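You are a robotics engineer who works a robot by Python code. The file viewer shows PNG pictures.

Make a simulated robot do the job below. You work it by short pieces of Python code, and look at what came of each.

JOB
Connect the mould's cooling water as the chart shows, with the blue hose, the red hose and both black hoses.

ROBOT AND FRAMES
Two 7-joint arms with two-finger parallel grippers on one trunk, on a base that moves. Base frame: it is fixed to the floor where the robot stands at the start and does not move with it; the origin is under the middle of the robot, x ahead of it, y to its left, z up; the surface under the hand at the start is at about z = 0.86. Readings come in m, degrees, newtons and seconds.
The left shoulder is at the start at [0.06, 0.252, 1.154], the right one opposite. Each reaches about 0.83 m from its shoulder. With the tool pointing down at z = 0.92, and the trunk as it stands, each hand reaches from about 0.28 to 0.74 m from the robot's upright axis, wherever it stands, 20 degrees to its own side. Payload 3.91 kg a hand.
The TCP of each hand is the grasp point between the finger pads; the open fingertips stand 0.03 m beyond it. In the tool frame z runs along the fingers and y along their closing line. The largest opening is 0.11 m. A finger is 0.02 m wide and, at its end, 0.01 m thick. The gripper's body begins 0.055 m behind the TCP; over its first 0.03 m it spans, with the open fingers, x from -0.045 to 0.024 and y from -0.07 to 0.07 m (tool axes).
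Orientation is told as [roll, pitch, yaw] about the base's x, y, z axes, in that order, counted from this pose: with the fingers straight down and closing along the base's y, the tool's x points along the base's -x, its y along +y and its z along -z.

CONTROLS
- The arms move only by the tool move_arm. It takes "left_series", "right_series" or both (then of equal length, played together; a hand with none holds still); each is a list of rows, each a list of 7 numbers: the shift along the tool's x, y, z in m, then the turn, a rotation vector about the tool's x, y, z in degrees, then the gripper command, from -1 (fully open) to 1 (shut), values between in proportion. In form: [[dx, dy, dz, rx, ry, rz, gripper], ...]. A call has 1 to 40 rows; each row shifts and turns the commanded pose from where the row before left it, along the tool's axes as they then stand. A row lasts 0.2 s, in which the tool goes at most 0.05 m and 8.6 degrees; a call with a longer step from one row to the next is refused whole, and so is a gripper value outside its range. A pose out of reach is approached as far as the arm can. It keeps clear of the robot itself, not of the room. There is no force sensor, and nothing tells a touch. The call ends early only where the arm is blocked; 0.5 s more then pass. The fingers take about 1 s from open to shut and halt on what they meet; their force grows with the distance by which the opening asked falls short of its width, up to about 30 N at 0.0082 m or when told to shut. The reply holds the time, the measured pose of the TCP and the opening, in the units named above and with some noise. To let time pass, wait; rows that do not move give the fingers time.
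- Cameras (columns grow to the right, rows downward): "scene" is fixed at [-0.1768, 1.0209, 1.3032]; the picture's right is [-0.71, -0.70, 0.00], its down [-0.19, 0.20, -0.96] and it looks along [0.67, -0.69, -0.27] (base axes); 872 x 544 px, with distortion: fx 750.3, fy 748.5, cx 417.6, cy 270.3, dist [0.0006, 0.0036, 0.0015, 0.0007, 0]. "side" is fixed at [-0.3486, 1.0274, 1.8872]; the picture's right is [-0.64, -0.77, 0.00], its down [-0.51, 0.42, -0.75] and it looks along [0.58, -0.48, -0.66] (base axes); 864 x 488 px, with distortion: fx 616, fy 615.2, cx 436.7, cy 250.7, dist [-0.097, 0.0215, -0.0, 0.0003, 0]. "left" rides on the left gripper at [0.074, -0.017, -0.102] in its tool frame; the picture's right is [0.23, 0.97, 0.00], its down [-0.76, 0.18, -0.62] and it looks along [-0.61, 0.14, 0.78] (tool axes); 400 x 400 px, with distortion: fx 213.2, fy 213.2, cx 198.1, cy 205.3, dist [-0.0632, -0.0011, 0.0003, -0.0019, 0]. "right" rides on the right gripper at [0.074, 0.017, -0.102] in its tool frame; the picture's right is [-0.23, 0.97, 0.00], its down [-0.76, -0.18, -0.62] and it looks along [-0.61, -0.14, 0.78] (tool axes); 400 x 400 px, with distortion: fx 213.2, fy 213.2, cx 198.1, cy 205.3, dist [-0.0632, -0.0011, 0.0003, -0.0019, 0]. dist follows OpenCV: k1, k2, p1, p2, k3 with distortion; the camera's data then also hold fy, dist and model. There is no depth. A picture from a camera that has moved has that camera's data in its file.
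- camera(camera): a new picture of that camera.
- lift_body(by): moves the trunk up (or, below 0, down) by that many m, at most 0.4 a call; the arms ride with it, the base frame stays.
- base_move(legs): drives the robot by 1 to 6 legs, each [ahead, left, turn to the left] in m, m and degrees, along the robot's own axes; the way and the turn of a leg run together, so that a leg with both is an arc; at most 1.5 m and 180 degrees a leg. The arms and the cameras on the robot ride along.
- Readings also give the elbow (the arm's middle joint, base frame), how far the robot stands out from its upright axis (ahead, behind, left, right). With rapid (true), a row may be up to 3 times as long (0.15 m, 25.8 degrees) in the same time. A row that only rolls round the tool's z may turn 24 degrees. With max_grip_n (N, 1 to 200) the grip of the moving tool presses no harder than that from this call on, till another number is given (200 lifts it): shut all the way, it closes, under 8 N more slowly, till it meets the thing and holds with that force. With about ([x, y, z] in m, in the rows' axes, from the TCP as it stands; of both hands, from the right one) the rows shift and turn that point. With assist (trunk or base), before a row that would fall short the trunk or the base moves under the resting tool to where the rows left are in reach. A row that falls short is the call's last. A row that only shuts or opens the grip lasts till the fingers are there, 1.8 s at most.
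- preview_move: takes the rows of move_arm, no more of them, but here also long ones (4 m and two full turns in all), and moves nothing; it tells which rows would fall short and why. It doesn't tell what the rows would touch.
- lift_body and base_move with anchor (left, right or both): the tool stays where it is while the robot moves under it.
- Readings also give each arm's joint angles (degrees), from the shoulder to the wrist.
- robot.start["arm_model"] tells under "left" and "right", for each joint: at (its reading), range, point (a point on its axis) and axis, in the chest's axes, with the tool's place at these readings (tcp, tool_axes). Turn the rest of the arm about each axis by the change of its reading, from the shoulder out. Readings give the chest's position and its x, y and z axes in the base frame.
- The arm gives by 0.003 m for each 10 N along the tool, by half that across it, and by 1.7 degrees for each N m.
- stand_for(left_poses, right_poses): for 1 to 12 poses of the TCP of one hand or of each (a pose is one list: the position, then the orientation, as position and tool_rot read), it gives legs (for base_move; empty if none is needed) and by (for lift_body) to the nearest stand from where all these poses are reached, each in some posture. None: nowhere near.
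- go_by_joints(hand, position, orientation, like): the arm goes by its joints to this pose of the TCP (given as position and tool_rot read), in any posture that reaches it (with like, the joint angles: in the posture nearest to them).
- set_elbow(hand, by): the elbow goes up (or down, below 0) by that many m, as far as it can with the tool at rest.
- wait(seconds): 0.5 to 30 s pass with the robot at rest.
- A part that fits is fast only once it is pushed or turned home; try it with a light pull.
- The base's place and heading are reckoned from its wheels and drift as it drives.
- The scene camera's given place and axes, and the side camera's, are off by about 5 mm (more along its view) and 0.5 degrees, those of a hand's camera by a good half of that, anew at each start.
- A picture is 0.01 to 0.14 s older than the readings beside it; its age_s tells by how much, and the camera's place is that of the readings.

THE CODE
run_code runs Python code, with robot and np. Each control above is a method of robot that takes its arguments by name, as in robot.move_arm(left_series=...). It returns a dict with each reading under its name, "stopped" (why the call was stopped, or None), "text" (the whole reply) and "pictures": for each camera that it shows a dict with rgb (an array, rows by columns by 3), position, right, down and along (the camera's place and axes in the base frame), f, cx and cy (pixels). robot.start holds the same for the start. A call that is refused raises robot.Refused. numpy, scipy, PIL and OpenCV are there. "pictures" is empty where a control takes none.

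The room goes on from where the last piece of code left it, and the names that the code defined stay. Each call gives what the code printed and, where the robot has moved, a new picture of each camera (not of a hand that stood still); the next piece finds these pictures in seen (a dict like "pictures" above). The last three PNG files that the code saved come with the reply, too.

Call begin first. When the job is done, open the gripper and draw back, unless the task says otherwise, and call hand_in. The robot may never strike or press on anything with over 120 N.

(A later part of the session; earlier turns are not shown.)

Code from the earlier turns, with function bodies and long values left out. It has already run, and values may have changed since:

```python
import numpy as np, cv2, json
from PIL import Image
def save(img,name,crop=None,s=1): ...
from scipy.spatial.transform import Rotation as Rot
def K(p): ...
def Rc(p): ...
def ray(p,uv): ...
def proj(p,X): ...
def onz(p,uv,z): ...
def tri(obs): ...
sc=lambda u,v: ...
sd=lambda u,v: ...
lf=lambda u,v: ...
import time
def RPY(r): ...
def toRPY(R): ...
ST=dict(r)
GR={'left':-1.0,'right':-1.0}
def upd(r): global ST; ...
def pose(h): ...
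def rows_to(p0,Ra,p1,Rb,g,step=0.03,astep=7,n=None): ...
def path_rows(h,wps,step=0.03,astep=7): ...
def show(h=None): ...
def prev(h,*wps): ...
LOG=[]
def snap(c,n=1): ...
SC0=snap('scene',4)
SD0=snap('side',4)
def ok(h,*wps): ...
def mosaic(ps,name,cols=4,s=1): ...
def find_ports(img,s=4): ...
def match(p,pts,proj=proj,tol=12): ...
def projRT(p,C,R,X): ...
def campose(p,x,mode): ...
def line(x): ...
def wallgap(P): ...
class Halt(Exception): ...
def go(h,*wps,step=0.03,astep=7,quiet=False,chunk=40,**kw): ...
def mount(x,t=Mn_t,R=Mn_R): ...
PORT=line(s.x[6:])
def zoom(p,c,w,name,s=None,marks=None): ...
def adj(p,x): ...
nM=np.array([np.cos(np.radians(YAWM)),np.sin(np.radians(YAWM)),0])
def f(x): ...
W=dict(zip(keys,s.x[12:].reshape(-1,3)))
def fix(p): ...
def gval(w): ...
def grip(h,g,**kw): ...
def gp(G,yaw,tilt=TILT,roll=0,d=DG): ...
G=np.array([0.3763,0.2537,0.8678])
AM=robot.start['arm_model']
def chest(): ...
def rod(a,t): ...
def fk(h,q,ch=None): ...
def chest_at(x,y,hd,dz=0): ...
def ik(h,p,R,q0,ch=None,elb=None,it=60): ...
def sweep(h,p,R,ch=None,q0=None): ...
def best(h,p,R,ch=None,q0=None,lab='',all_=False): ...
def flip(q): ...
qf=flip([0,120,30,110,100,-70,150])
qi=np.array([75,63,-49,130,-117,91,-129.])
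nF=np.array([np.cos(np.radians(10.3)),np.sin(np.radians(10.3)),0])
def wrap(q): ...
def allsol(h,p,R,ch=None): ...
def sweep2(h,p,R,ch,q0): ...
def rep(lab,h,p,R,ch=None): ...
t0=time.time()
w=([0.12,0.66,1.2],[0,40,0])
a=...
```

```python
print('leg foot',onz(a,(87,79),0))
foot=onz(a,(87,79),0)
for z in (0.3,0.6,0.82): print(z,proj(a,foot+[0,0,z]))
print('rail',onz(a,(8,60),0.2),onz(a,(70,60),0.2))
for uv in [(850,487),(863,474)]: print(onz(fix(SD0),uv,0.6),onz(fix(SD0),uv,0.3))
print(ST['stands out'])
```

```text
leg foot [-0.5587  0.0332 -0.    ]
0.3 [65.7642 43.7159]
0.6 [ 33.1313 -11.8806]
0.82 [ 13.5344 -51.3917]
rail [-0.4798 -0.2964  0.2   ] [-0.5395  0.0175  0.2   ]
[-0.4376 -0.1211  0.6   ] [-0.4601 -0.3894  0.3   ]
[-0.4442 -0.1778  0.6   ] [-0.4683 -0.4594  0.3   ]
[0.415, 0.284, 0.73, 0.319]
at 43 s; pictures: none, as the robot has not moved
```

```python
go('left',([0.25,0.62,1.22],[0,-20,20]))
def base(legs,**kw):
    r=upd(robot.base_move(legs=legs,**kw));print('base',ST['robot x, y, heading'],'chest',ST['chest position'],'out',ST['stands out'])
    if r.get('stopped'): raise Halt(r['stopped'])
    return r
base([[-0.1,0.1,0]]);show()
pg,Rg=np.array([0.18,0.70,1.22]),RPY([0,-20,50])
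o=allsol('left',pg,Rg);rep('goal','left',pg,Rg)
qg=max(o[('lo','+')],key=lambda l:l[2].min())[0];q0=np.array(ST['left_joint angles'])
for t in np.linspace(0,1,11):
    p,R,P,_=fk('left',q0+(qg-q0)*t);print(round(t,1),p.round(2),'elb',P[3].round(2),'wr',P[5].round(2))
```

```text
left [0.2493, 0.6195, 1.221] [-0.3, -20.0, 20.3] open 0.1097 q [76.3, 132.7, -35.6, 103.4, 118.7, -85.0, 7.2] elb [-0.0935, 0.5062, 1.3049]
base [-0.0994, 0.1015, 0.1] chest [-0.059, 0.1007, 1.1609] out [0.414, 0.285, 0.691, 0.319]
left [0.149, 0.7212, 1.2211] [-0.4, -20.0, 20.4] open 0.1097 q [76.3, 132.7, -35.6, 103.2, 118.7, -85.1, 7.1] elb [-0.1909, 0.6066, 1.3049]
right [0.2107, 0.1386, 1.2368] [-0.1, 0.1, -4.8] open 0.1103 q [145.7, 5.0, -71.5, 96.4, 123.8, -105.0, 106.1] elb [0.2464, -0.1497, 1.3297]
goal left ('lo', '-') [ 144.   -2.   67.  108. -107.  -93.  -64.] elb [0.25 0.37 1.32] m 21 j2 
goal left ('lo', '+') [144.  -2.  67. 108.  73.  93. 116.] elb [0.25 0.37 1.32] m 21 j2 
goal left ('hi', '-') [ 68. 128. -25. 108. 109. -89.  48.] elb [-0.16  0.62  1.31] m 19 j2 
goal left ('hi', '+') [  68.  128.  -25.  108.  -71.   89. -132.] elb [-0.16  0.62  1.31] m 19 j2 
0.0 [0.15 0.72 1.22] elb [-0.19  0.61  1.3 ] wr [0.09 0.7  1.4 ]
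0.1 [0.26 0.68 1.3 ] elb [-0.16  0.65  1.26] wr [0.11 0.68 1.42]
0.2 [0.29 0.62 1.43] elb [-0.1   0.67  1.21] wr [0.1  0.65 1.44]
0.3 [0.23 0.58 1.56] elb [-0.04  0.69  1.18] wr [0.08 0.64 1.46]
0.4 [0.1  0.58 1.65] elb [0.02 0.68 1.17] wr [0.05 0.64 1.47]
0.5 [-0.04  0.62  1.65] elb [0.09 0.66 1.17] wr [0.02 0.64 1.47]
0.6 [-0.13  0.71  1.57] elb [0.15 0.62 1.18] wr [0.01 0.66 1.45]
0.7 [-0.14  0.79  1.45] elb [0.2  0.58 1.21] wr [0.01 0.68 1.43]
0.8 [-0.07  0.82  1.33] elb [0.23 0.51 1.25] wr [0.04 0.69 1.41]
0.9 [0.06 0.79 1.25] elb [0.25 0.45 1.29] wr [0.08 0.68 1.4 ]
1.0 [0.18 0.7  1.22] elb [0.25 0.37 1.32] wr [0.14 0.65 1.4 ]
at 47 s; pictures: scene, right, left, side
```

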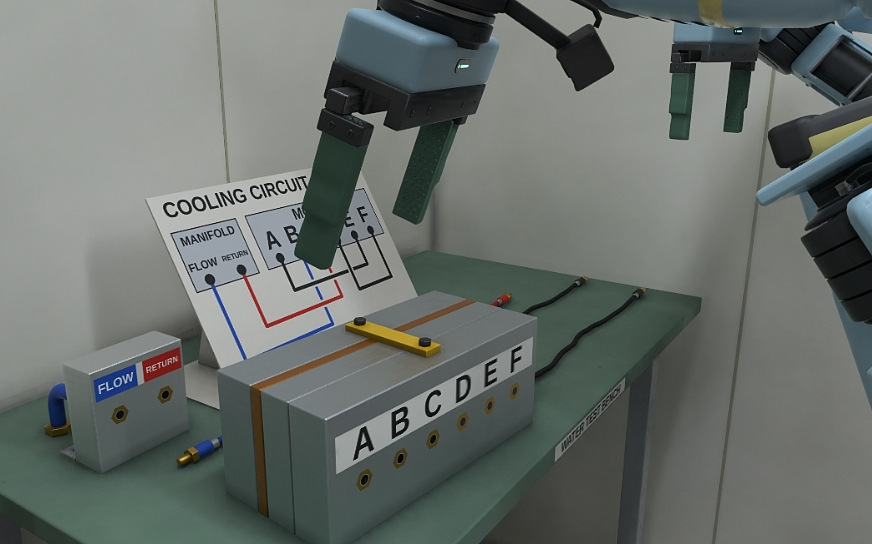

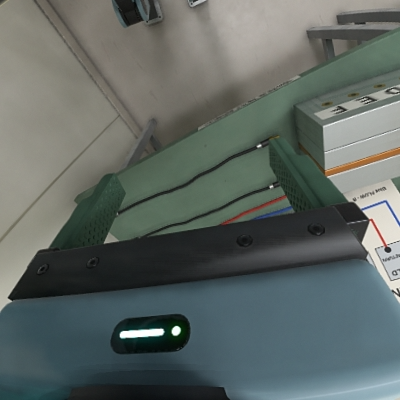

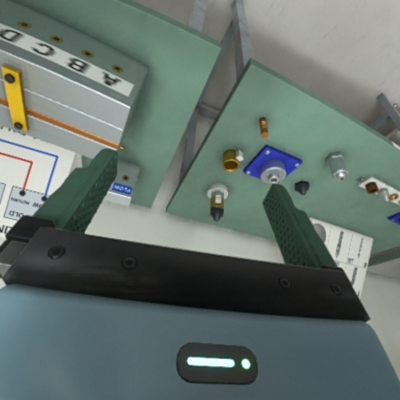

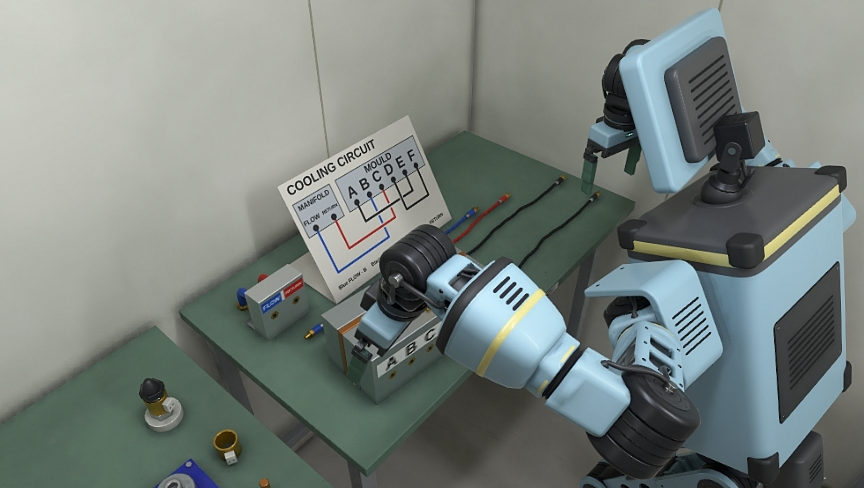

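```python
pg,Rg=np.array([0.33,0.52,1.2]),RPY([0,-20,70])
o=allsol('left',pg,Rg)
L=[l for l in o[('lo','+')] if l[0][2]<0]
for l in L[::2]: print(l[0].round(0),l[1].round(2),l[2].min().round(0))
qg=max(L,key=lambda l:l[2].min())[0]
try:
    r=upd(robot.go_by_joints(hand='left',position=pg.tolist(),orientation=[0,-20,70],like=[float(x) for x in qg]));show()
except robot.Refused as e: print('refused',e)
```

```text
[ 165.   64. -112.  107.  -82.  113.  -74.] [0.08 0.64 1.28] 2.0
left [0.3301, 0.5203, 1.1988] [0.1, -19.9, 69.7] open 0.1097 q [161.5, 64.5, -106.9, 107.2, -83.6, 115.2, -73.7] elb [0.0801, 0.6394, 1.2676]
right [0.2111, 0.1381, 1.2366] [-0.1, 0.1, -4.8] open 0.1103 q [145.7, 5.0, -71.3, 96.4, 123.8, -105.2, 106.2] elb [0.2453, -0.1556, 1.3294]
at 53 s; pictures: scene, left, side
```

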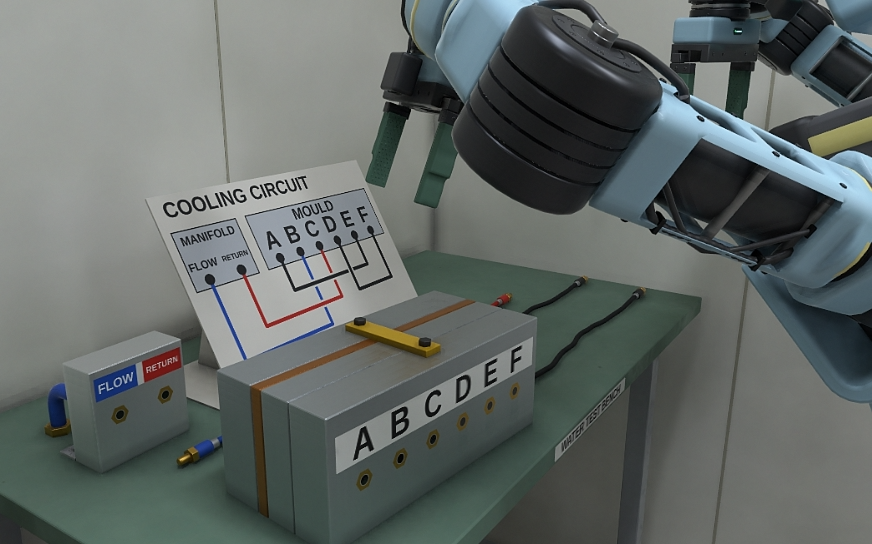

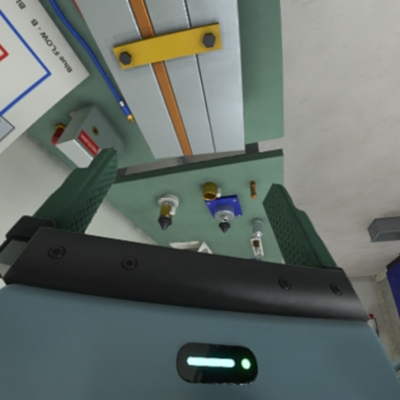

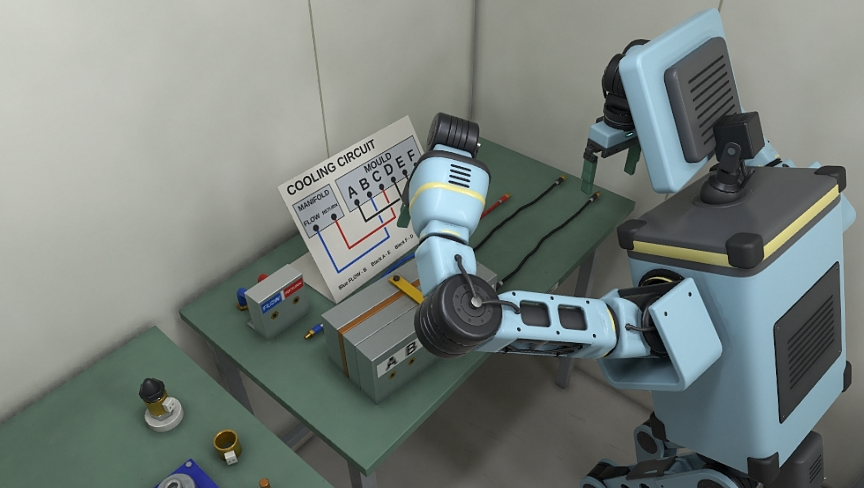

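```python
go('right',([0.33,0.08,1.12],[0,0,-20]),([0.36,0.03,1.08],[0,0,-40]),step=0.02,chunk=2);print(wallgap(ST['right_elbow']))
w=[([0.36,0.42,1.1],[0,-10,85]),([0.376,0.27,1.08],[0,-10,95]),gp(G+[0,0,0.10],101.8),gp(G+[0,0,0.03],101.8)]
prev('left',*w,gp(G,101.8))
if ok('left',*w,gp(G,101.8)):
    grip('left',gval(0.04));go('left',*w[:3],step=0.025);show()
    a=fix(snap('left',3));zoom(a,proj(a,G),(45,50),'a.png',10,marks=proj(a,[G,[0.3692,0.2867,0.868]]))
```

```text
right [0.3387, 0.0688, 1.11] [0.3, -0.1, -25.1] open 0.1103 q [133.9, 18.6, -88.1, 99.2, 109.1, -94.7, 106.8] elb [0.2654, -0.23, 1.2654]
Traceback (most recent call last):
  File "code25", line 2, in <module>
    go('right',([0.33,0.08,1.12],[0,0,-20]),([0.36,0.03,1.08],[0,0,-40]),step=0.02,chunk=2);print(wallgap(ST['right_elbow']))
    ~~^^^^^^^^^^^^^^^^^^^^^^^^^^^^^^^^^^^^^^^^^^^^^^^^^^^^^^^^^^^^^^^^^^^^^^^^^^^^^^^^^^^^^
  File "code13", line 11, in go
    if g1<0.13 and g1<g0-0.002: show(h);raise Halt('elbow near wall %.3f'%g1)
                                        ^^^^^^^^^^^^^^^^^^^^^^^^^^^^^^^^^^^^^
Halt: elbow near wall 0.129
at 58 s; pictures: scene, right, side
```

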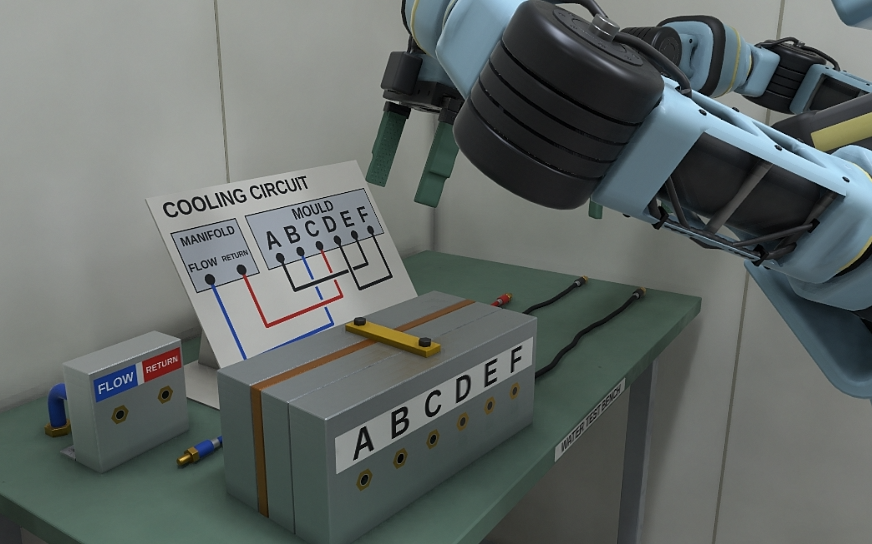

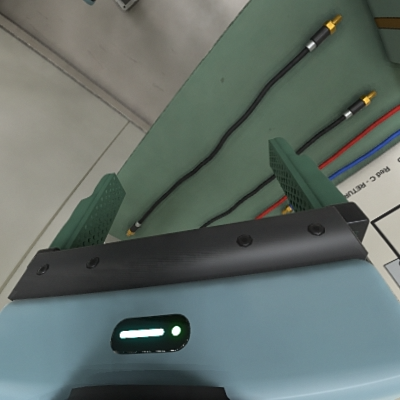

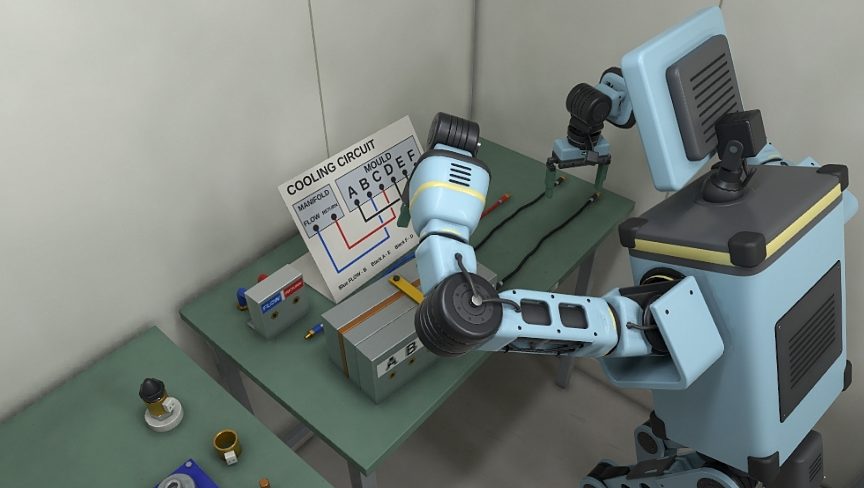

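```python
go('right',([0.33,0.07,1.16],[0,0,-25]),step=0.02,chunk=2)
base([[0,0.12,0]])
go('right',([0.33,0.02,1.13],[0,0,-45]),step=0.02,chunk=2);print(wallgap(ST['right_elbow']))
w=[([0.36,0.42,1.1],[0,-10,85]),([0.376,0.27,1.08],[0,-10,95]),gp(G+[0,0,0.10],101.8),gp(G+[0,0,0.03],101.8)]
show();prev('left',*w,gp(G,101.8))
```

```text
right [0.3299, 0.0698, 1.16] [-0.2, 0.1, -24.9] open 0.1103 q [140.1, 17.5, -85.7, 95.6, 115.0, -99.1, 106.0] elb [0.2564, -0.2222, 1.2926]
base [-0.101, 0.222, 0.2] chest [-0.0583, 0.218, 1.1606] out [0.5, 0.285, 0.612, 0.385]
right [0.3293, 0.0217, 1.1308] [-0.2, -0.1, -44.9] open 0.1103 q [138.3, 45.2, -88.5, 111.5, 111.9, -100.5, 113.6] elb [0.1947, -0.2479, 1.2553]
Traceback (most recent call last):
  File "code26", line 4, in <module>
    go('right',([0.33,0.02,1.13],[0,0,-45]),step=0.02,chunk=2);print(wallgap(ST['right_elbow']))
    ~~^^^^^^^^^^^^^^^^^^^^^^^^^^^^^^^^^^^^^^^^^^^^^^^^^^^^^^^^
  File "code13", line 11, in go
    if g1<0.13 and g1<g0-0.002: show(h);raise Halt('elbow near wall %.3f'%g1)
                                        ^^^^^^^^^^^^^^^^^^^^^^^^^^^^^^^^^^^^^
Halt: elbow near wall 0.124
at 66 s; pictures: scene, right, left, side
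```

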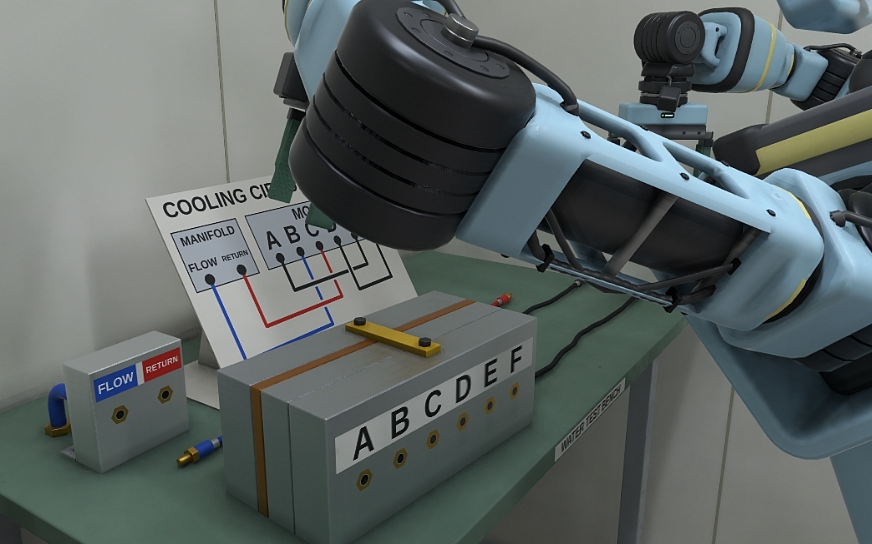

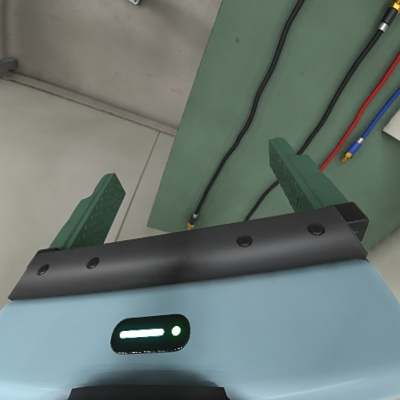

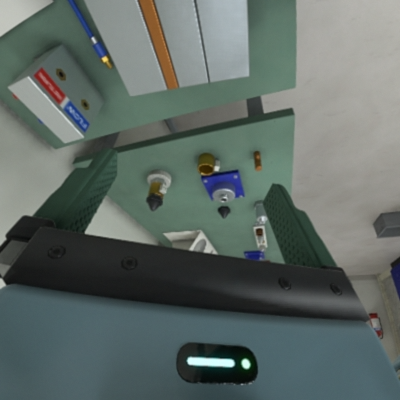

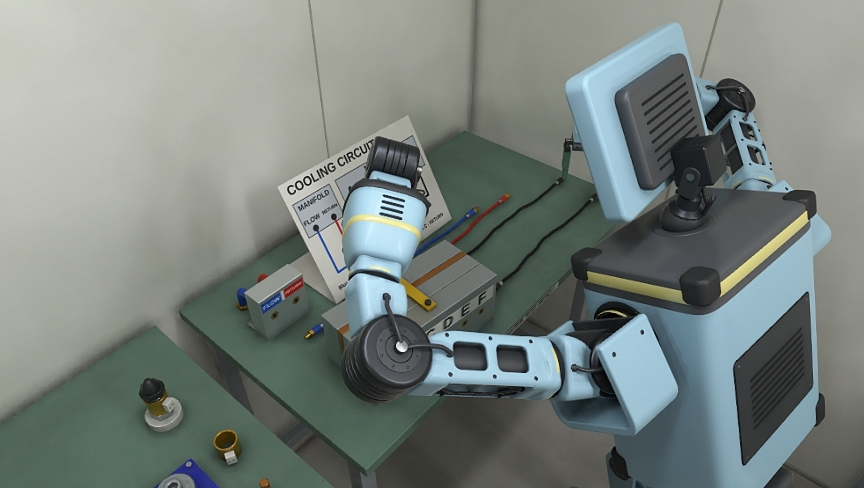

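```python
def go(h,*wps,step=0.03,astep=7,quiet=False,chunk=40,**kw):
    rows=path_rows(h,wps,step,astep)
    for i in range(0,len(rows),chunk):
        g0=wallgap(ST['right_elbow'])
        r=upd(robot.move_arm(**{h+'_series':rows[i:i+chunk]},**kw))
        if r.get('stopped'): show(h);raise Halt(r['stopped'])
        g1=wallgap(ST['right_elbow'])
        if g1<0.08 and g1<g0-0.002: show(h);raise Halt('elbow near wall %.3f'%g1)
    r=upd(robot.wait(seconds=0.5))
    e=np.array(wps[-1][0])-pose(h)[0]
    if not quiet: show(h)
    if np.linalg.norm(e)>0.004: print('  MISS',e)
    if np.linalg.norm(e)>0.015: raise Halt('missed')
    return r
go('right',([0.41,-0.03,1.06],[0,-10,-65]),([0.44,-0.12,1.0],[0,-20,-78]),step=0.02,chunk=2);print(wallgap(ST['right_elbow']))
w=[([0.36,0.42,1.1],[0,-10,85]),([0.376,0.27,1.08],[0,-10,95]),gp(G+[0,0,0.10],101.8),gp(G+[0,0,0.03],101.8)]
prev('left',*w,gp(G,101.8))
```

```text
right [0.4408, -0.122, 1.0001] [0.2, -20.2, -78.0] open 0.1103 q [130.3, 48.7, -105.9, 97.7, 82.7, -95.7, 125.3] elb [0.1961, -0.2663, 1.2046]
0.1055953345
every row is in reach
at 72 s; pictures: scene, right, side
```

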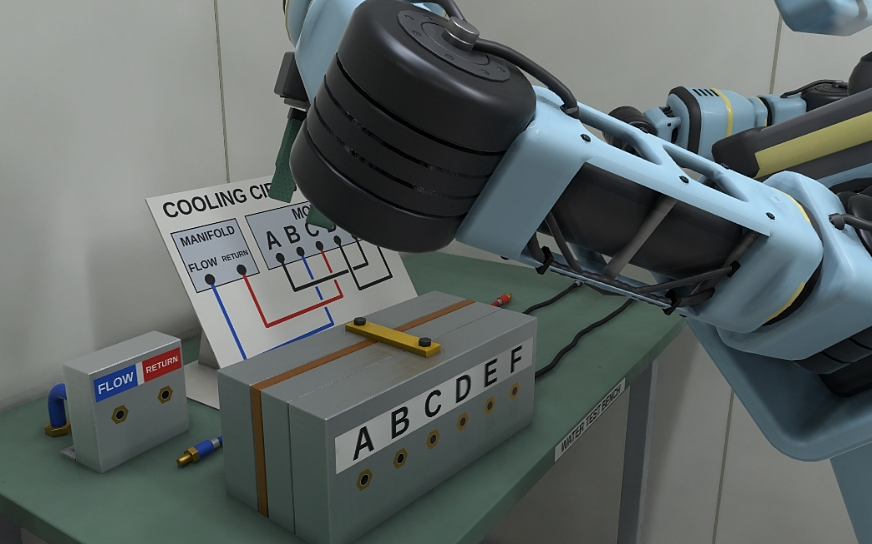

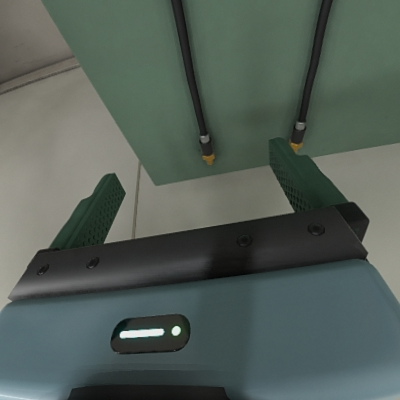

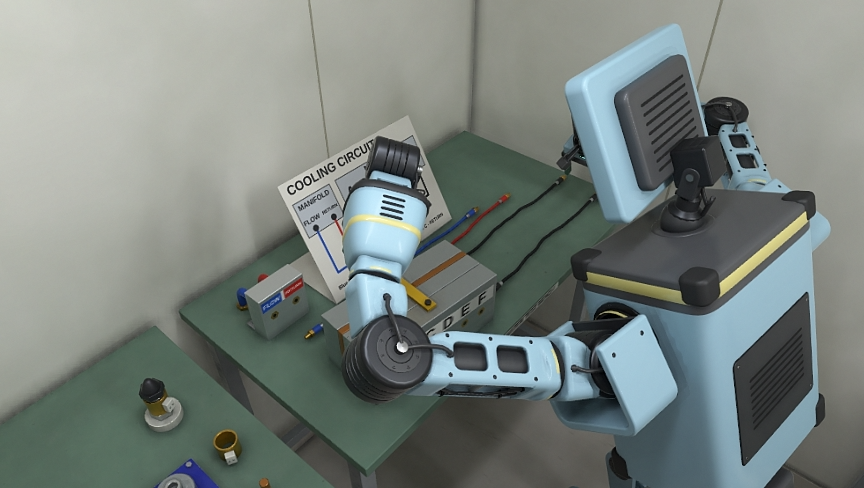

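```python
grip('left',gval(0.04));grip('right',gval(0.04))
for x in w[:3]: go('left',x,step=0.025)
a=fix(snap('left',3));zoom(a,proj(a,G),(45,50),'a.png',10,marks=proj(a,[G,[0.3692,0.2867,0.868]]))
b=fix(snap('right',3));zoom(b,(205,148),(30,35),'b.png',12);
```

```text
left opening 0.0398
right opening 0.0403
left [0.3588, 0.4211, 1.0998] [0.1, -10.1, 85.1] open 0.0398 q [146.4, 38.4, -105.8, 107.7, -70.8, 95.9, -29.7] elb [0.2005, 0.656, 1.288]
left [0.3774, 0.2674, 1.0813] [0.0, -9.8, 95.2] open 0.0398 q [142.4, 13.0, -104.6, 89.9, -65.8, 92.4, -13.1] elb [0.2587, 0.5178, 1.2946]
left [0.3787, 0.2452, 0.9926] [-0.2, -20.1, 101.6] open 0.0398 q [134.6, 2.1, -112.6, 82.5, -68.8, 92.2, -5.3] elb [0.2797, 0.4555, 1.2528]
a.png origin 159.5 49.5 scale 10
b.png origin 174.5 112.5 scale 12
at 83 s; pictures: scene, right, left, side, a.png, b.png
```

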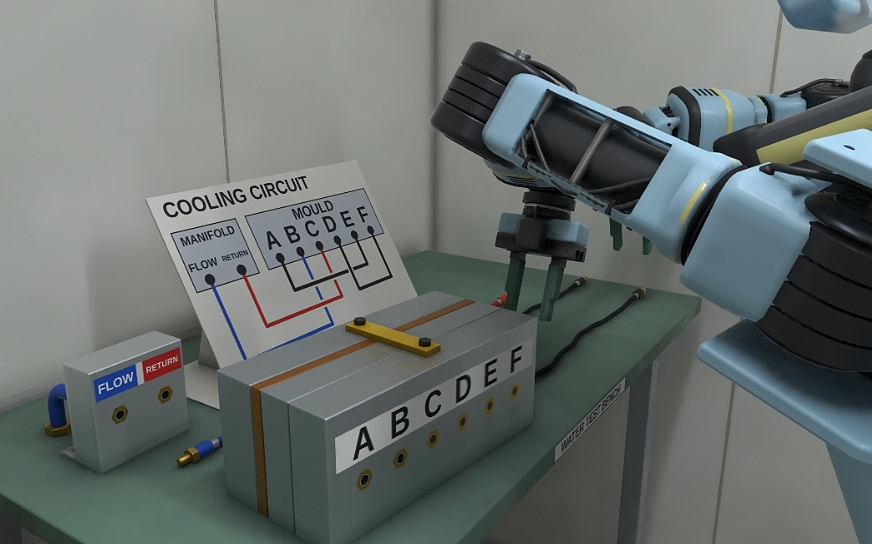

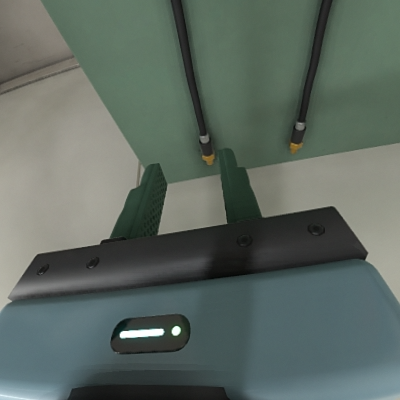

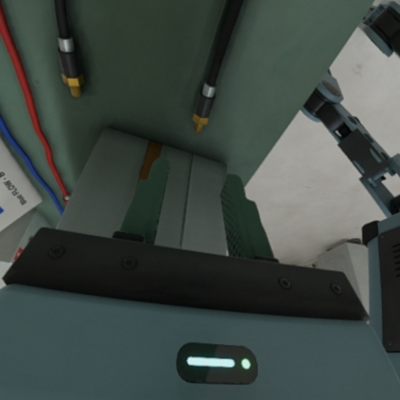

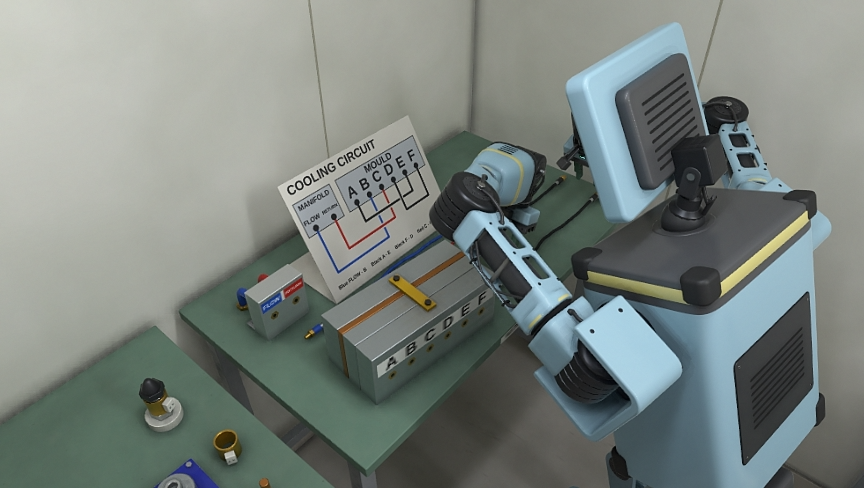

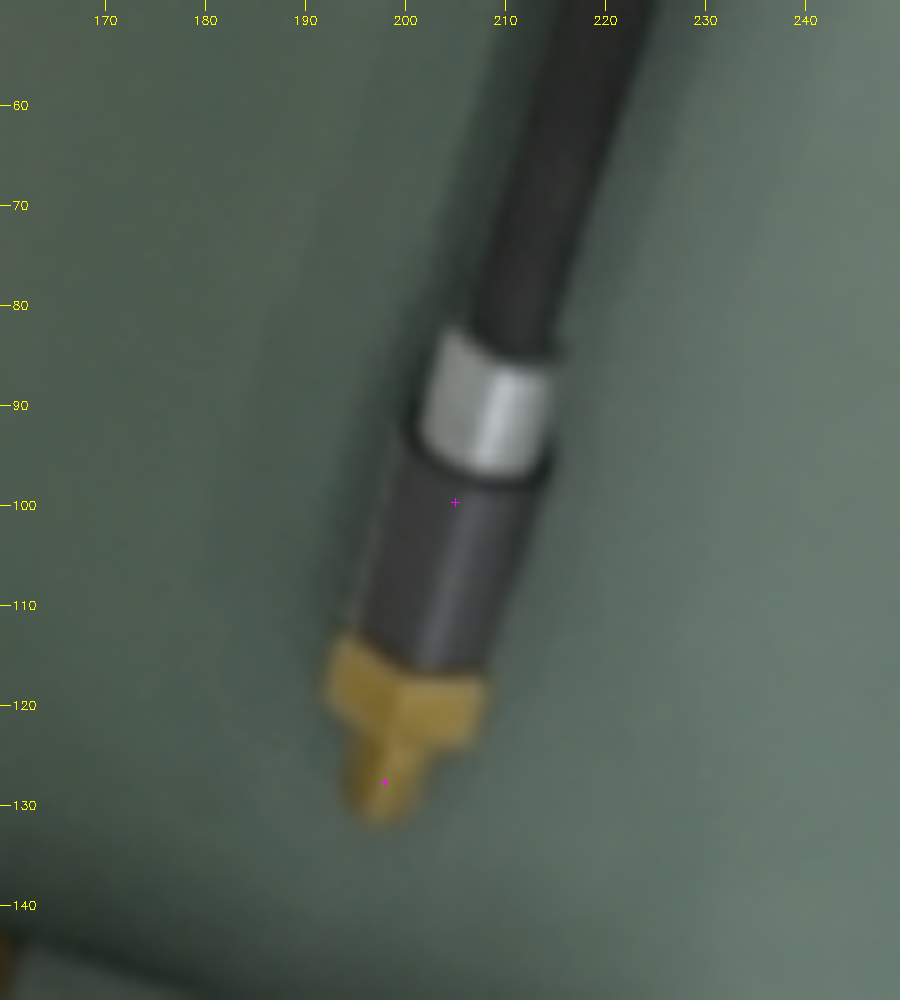

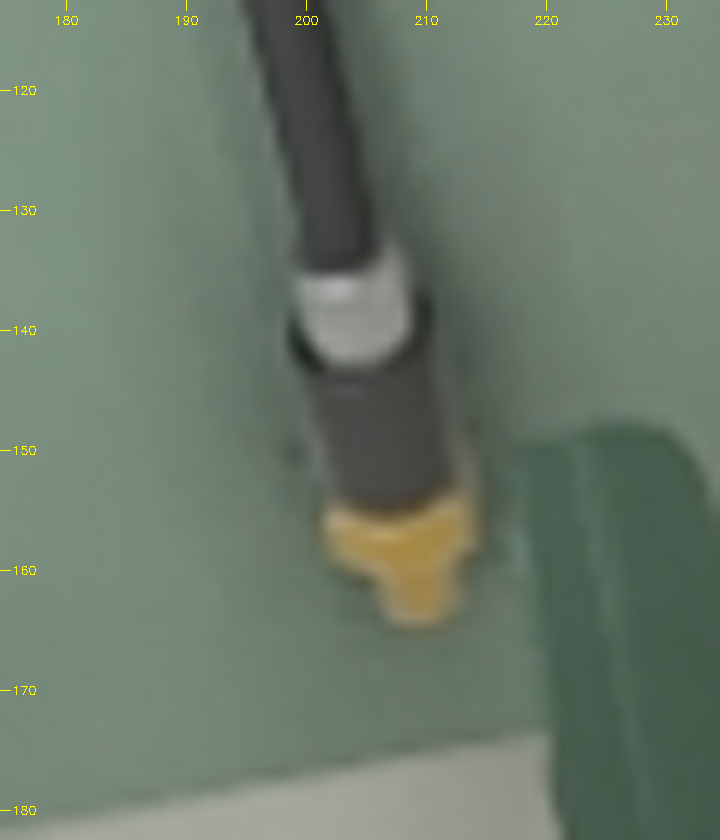

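```python
PL=dict(Ln=0.015,rn=0.004,Lc=0.007,rc=0.0083,Ls=0.022,rs=0.007,Lf=0.010,rf=0.0056)
def dirv(yaw,pit=0): 
    y,p=np.radians([yaw,pit]);return np.array([np.cos(y)*np.cos(p),np.sin(y)*np.cos(p),np.sin(p)])
def stations():
    m=PL;return [(m['Ln'],m['rn']*0.8),(m['Ln']-0.001,m['rn']),(0,m['rc']),(-m['Lc'],m['rs']),(-m['Lc']-m['Ls'],m['rs']),(-m['Lc']-m['Ls']-m['Lf'],m['rf'])]
def circ(c,d,r,n=36):
    u=np.cross(d,[0,0,1.]);u/=np.linalg.norm(u);v=np.cross(u,d);t=np.linspace(0,2*np.pi,n+1)
    return c+r*(np.outer(np.cos(t),u)+np.outer(np.sin(t),v))
def overlay(p,C,d,name=None,w=32,s=None,extra=None,cen=None):
    c=proj(p,C-0.012*d if cen is None else cen);s=s or int(800/(2*w));im=zoom(p,c,w,None,s);x0,y0=int(round(c[0]))-w,int(round(c[1]))-w
    def dr(X,col):
        uv=(np.atleast_2d(proj(p,X))-[x0,y0]+.5)*s
        for q in uv: cv2.circle(im,(int(q[0]),int(q[1])),1,col,-1)
    for st,r in stations(): dr(circ(C+st*d,d,r),(255,0,255))
    for X in (extra or []): dr(X,(0,255,255))
    if name: Image.fromarray(im).save(name)
    return im
def side_by(ims,name):
    H=max(i.shape[0] for i in ims);Image.fromarray(np.hstack([np.pad(i,((0,H-i.shape[0]),(0,0),(0,0))) for i in ims])).save(name)
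ZP=0.8675
def plug_from(p,tipuv,colB_top,ferB_top,z=ZP):
    # colB_top: apex of the sleeve/collar border; ferB_top: apex of the ferrule/hose border
    A_=onz(p,colB_top,z+PL['rs']);B_=onz(p,ferB_top,z+0.0052);d=A_-B_;d[2]=0
    print('len',np.linalg.norm(d));d/=np.linalg.norm(d);C=A_+PL['Lc']*d;C[2]=z
    return C,d
yawof=lambda d:float(np.degrees(np.arctan2(d[1],d[0])))
C1,d1=plug_from(a,None,(201.5,117.0),(210.3,85.8));print(C1,yawof(d1))
C2,d2=plug_from(b,None,(207,155.3),(202.8,135));print(C2,yawof(d2))
side_by([overlay(a,C1,d1),overlay(b,C2,d2)],'a.png')
S0=fix(SC0);Cb=onz(S0,(90+797/8,370+695/8),ZP);print(Cb)
overlay(S0,Cb,dirv(101),'b.png',w=36);
```

```text
len 0.03215159711336361
[0.3716 0.2752 0.8675] 100.86103026013014
len 0.032740728796843234
[ 0.4689 -0.2253  0.8675] -79.73414370704754
[0.5225 0.6713 0.8675]
at 83 s; pictures: a.png, b.png
```

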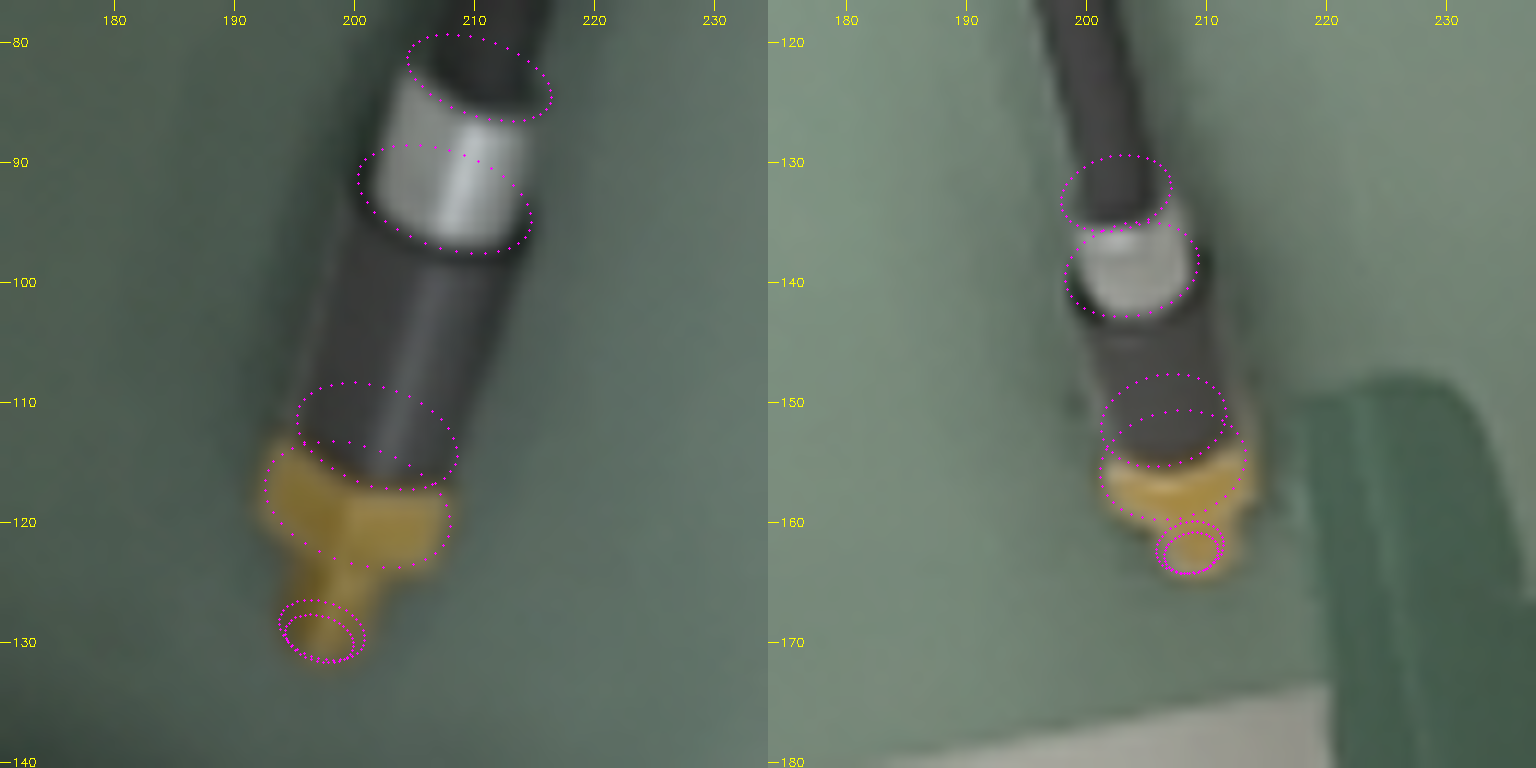

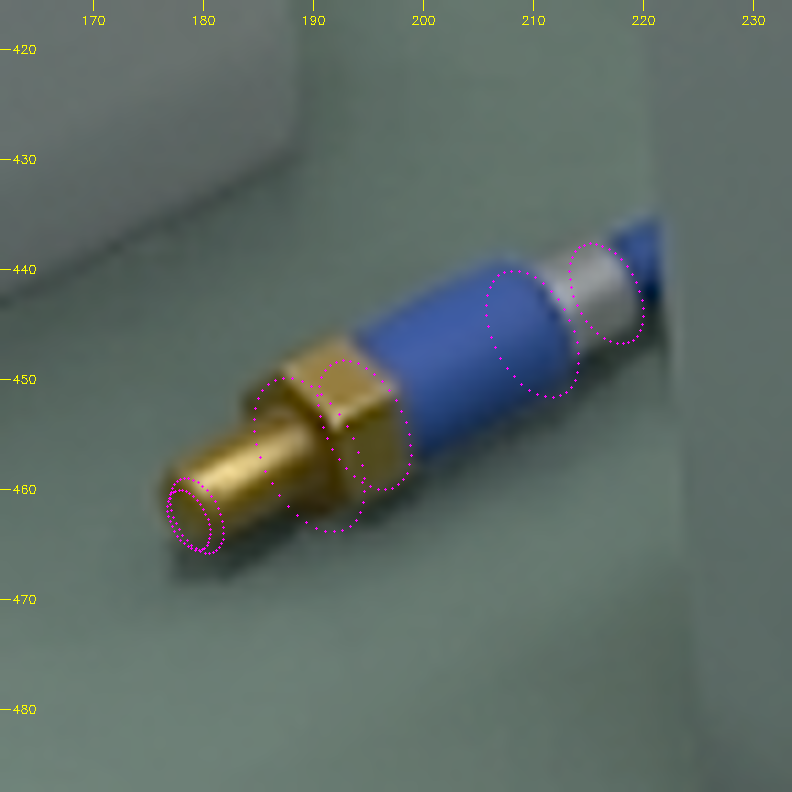

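```python
PL.update(Ln=0.0155,Ls=0.0225,rf=0.0053,rc=0.0085)
SG=0.020
def fine(h,p,R,tol=0.0006,n=3):
    for i in range(n):
        q,Rq=pose(h);e=p-q;ea=np.degrees(np.linalg.norm(Rot.from_matrix(Rq.T@R).as_rotvec()))
        if np.linalg.norm(e)<tol and ea<0.35: break
        r=upd(robot.move_arm(**{h+'_series':rows_to(q,Rq,p,R,GR[h])}))
        if r.get('stopped'): raise Halt(r['stopped'])
        upd(robot.wait(seconds=0.5))
    print(h,'fine err mm',((p-pose(h)[0])*1000).round(1),'rot',np.degrees(Rot.from_matrix(pose(h)[1].T@R).as_rotvec()).round(1))
def fingers(p):
    o=p['ST'][p['cam']+'_opening']/2
    return [p['tp']+np.array([[x,sy*o,0.03] for x in np.linspace(-.01,.01,9)])@p['tR'].T for sy in(-1,1)]
go('left',gp(C1-SG*d1+[0,0,0.022],yawof(d1)),step=0.02)
go('right',gp(C2-SG*d2+[0,0,0.06],yawof(d2)),gp(C2-SG*d2+[0,0,0.022],yawof(d2)),step=0.02,chunk=2)
a=fix(snap('left',3));b=fix(snap('right',3))
side_by([overlay(a,C1,d1,w=40,extra=fingers(a)),overlay(b,C2,d2,w=40,extra=fingers(b))],'a.png')
```

```text
left [0.3767, 0.2473, 0.9125] [-0.2, -20.1, 101.1] open 0.0398 q [127.1, 1.0, -116.8, 82.6, -74.7, 86.0, -3.4] elb [0.286, 0.4525, 1.2085]
right [0.4626, -0.1971, 0.9136] [0.0, -20.0, -79.9] open 0.0403 q [120.6, 51.7, -108.9, 87.0, 76.0, -84.4, 117.3] elb [0.1878, -0.2756, 1.1672]
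at 88 s; pictures: scene, right, left, side, a.png
```

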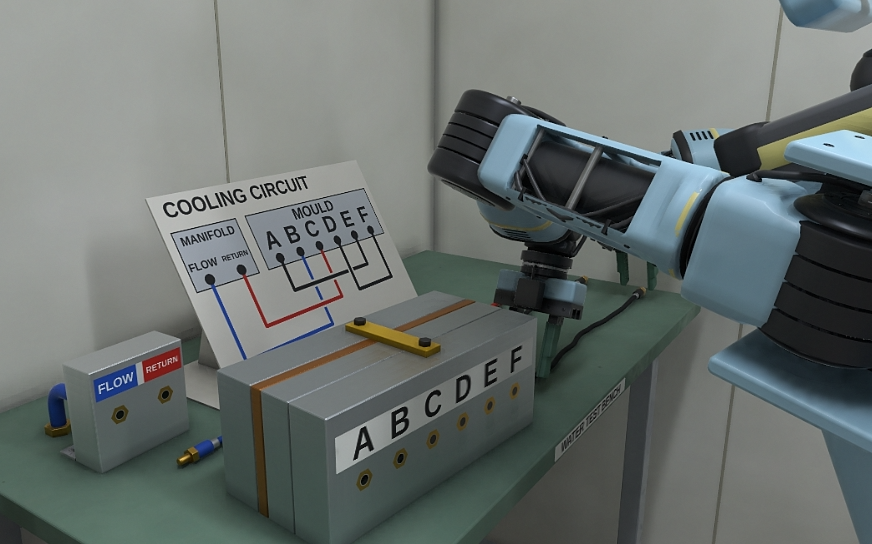

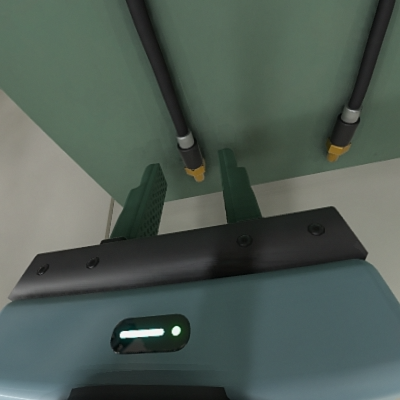

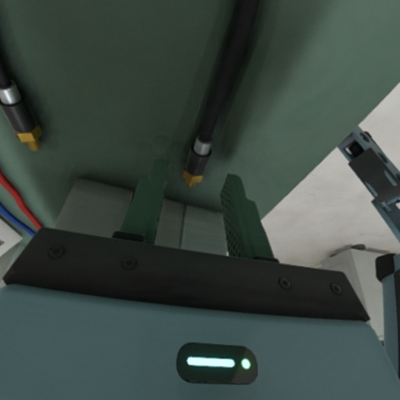

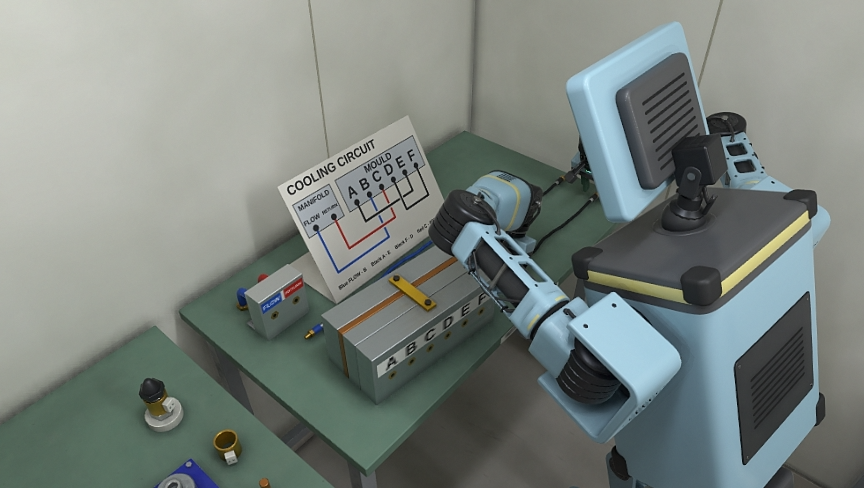

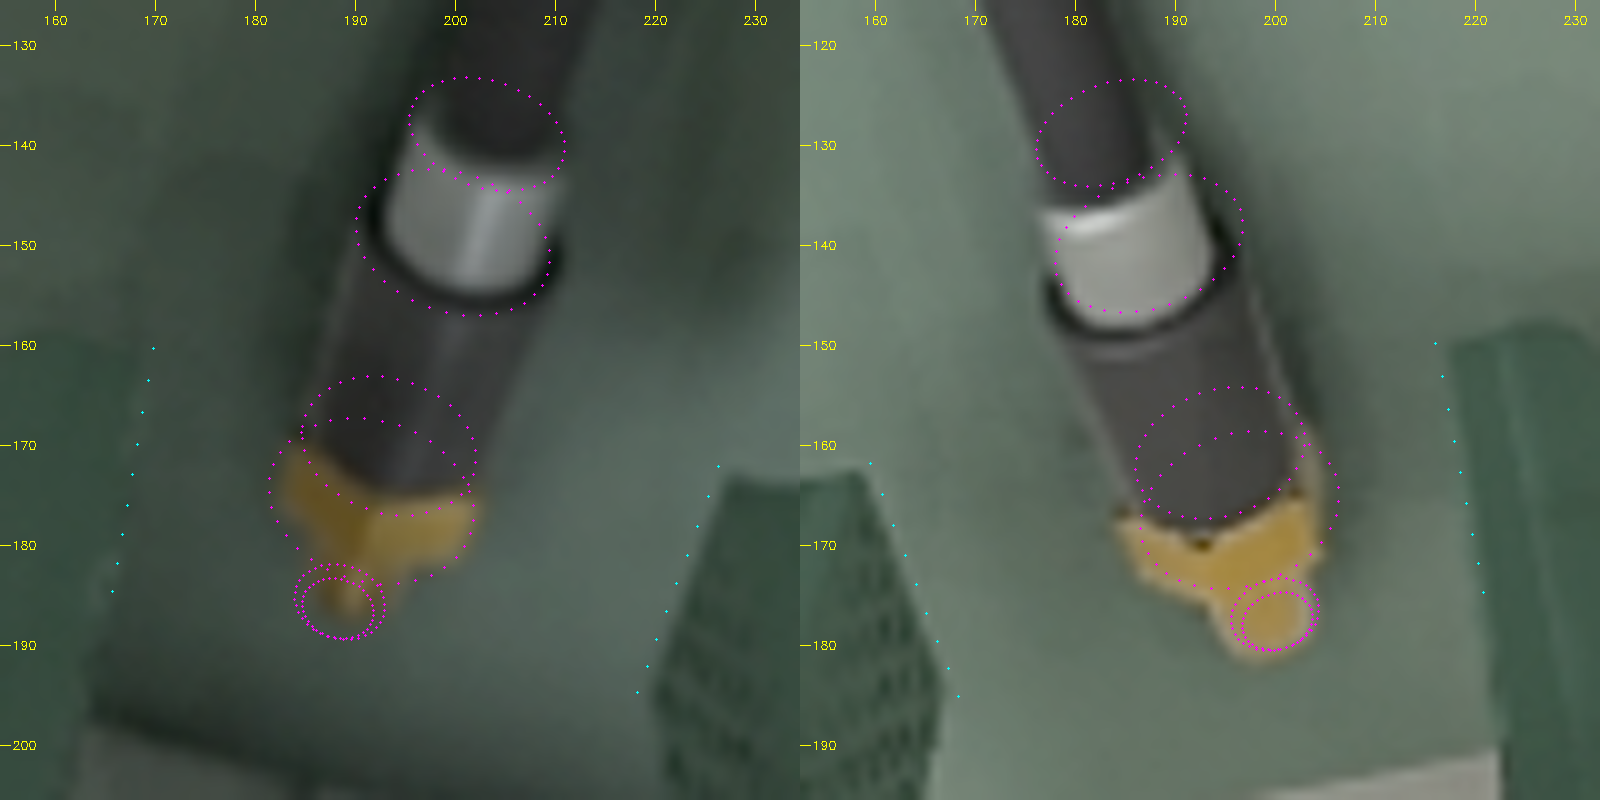

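```python
aprev=fix(LOG[-4]);bprev=fix(LOG[-3])
print(tri([(aprev,(201.5,117.0)),(a,(194.3,175.0))]),tri([(aprev,(210.3,85.8)),(a,(203.3,142.8))]))
print(tri([(bprev,(207,155.3)),(b,(194.8,168.3))]),tri([(bprev,(202.8,135)),(b,(183,135.8))]))
C1,d1=plug_from(a,None,(194.3,175.0),(203.3,142.8));print(C1,yawof(d1))
C2,d2=plug_from(b,None,(194.8,168.3),(183,135.8));print(C2,yawof(d2))
```

```text
(array([0.3712, 0.2715, 0.8695]), [0.0005, 0.0005]) (array([0.3779, 0.2389, 0.8682]), [0.0001, 0.0001])
(array([ 0.4671, -0.2138,  0.8794]), [0.0003, 0.0003]) (array([ 0.4613, -0.1833,  0.8773]), [0.0007, 0.0007])
len 0.031243004091634906
[0.3711 0.2725 0.8675] 102.19138180798888
len 0.032215955808238786
[ 0.4687 -0.2266  0.8675] -78.78305222958797
at 88 s; pictures: none, as the robot has not moved
```

```python
def nudge(h,dv,n=1,w=0.5,**kw):
    p,R=pose(h);v=R.T@np.array(dv,float)/n
    r=upd(robot.move_arm(**{h+'_series':[[*map(float,v),0,0,0,GR[h]]]*n},**kw))
    if w: upd(robot.wait(seconds=w))
    return r
def touch_down(h,n=8,st=0.001):
    z0=pose(h)[0][2];L=[]
    for i in range(n):
        r=nudge(h,[0,0,-st]);z=pose(h)[0][2];lag=z-(z0-st*(i+1));L.append((round(z,4),round(lag*1000,1)))
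        if lag>0.0016 or r.get('stopped'): break
    print(h,[(float(x),float(y)) for x,y in L]);return L
C1=np.array([0.3712,0.2735,ZP]);C2=np.array([0.4687,-0.226,ZP])
for h,C,d in [('left',C1,d1),('right',C2,d2)]:
    p,R=gp(C-SG*d+[0,0,0.005],yawof(d));go(h,(p,R),step=0.01);fine(h,p,R);print('plan z',p[2]-0.005)
    touch_down(h,8)
a=fix(snap('left',3));b=fix(snap('right',3));show()
side_by([overlay(a,C1,d1,w=40,extra=fingers(a)),overlay(b,C2,d2,w=40,extra=fingers(b))],'a.png')
```

```text
left [0.3774, 0.2432, 0.8988] [0.2, -20.0, 102.0] open 0.0398 q [125.3, 0.2, -117.4, 80.9, -75.2, 85.2, -3.1] elb [0.29, 0.4442, 1.1979]
left fine err mm [ 0.6 -0.1  0.3] rot [-0.5 -0.3  0. ]
plan z 0.8919320081404336
left [(0.895, -0.6), (0.8939, -0.7), (0.8942, 0.6), (0.8934, 0.8), (0.8912, -0.4), (0.8913, 0.7), (0.8909, 1.3), (0.8909, 2.3)]
right [0.4654, -0.1965, 0.8974] [0.0, -20.0, -78.9] open 0.0403 q [118.6, 51.2, -109.0, 86.3, 74.9, -82.6, 117.1] elb [0.1909, -0.2737, 1.1605]
right fine err mm [-0.4  0.2  0.1] rot [0.1 0.  0.3]
plan z 0.8919320081404337
right [(0.8947, -1.1), (0.8946, -0.2), (0.8948, 1.0), (0.8923, -0.5), (0.8918, 0.0), (0.8918, 1.0), (0.8918, 2.0)]
left [0.377, 0.2443, 0.8909] [-0.2, -19.8, 102.1] open 0.0402 q [124.5, 0.0, -117.8, 80.7, -76.1, 84.4, -2.8] elb [0.2892, 0.4463, 1.1964]
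right [0.4632, -0.199, 0.8918] [-0.1, -20.1, -78.5] open 0.0401 q [119.1, 51.3, -110.7, 86.5, 75.0, -81.1, 117.0] elb [0.1871, -0.2759, 1.1599]
at 111 s; pictures: scene, right, left, side, a.png
```

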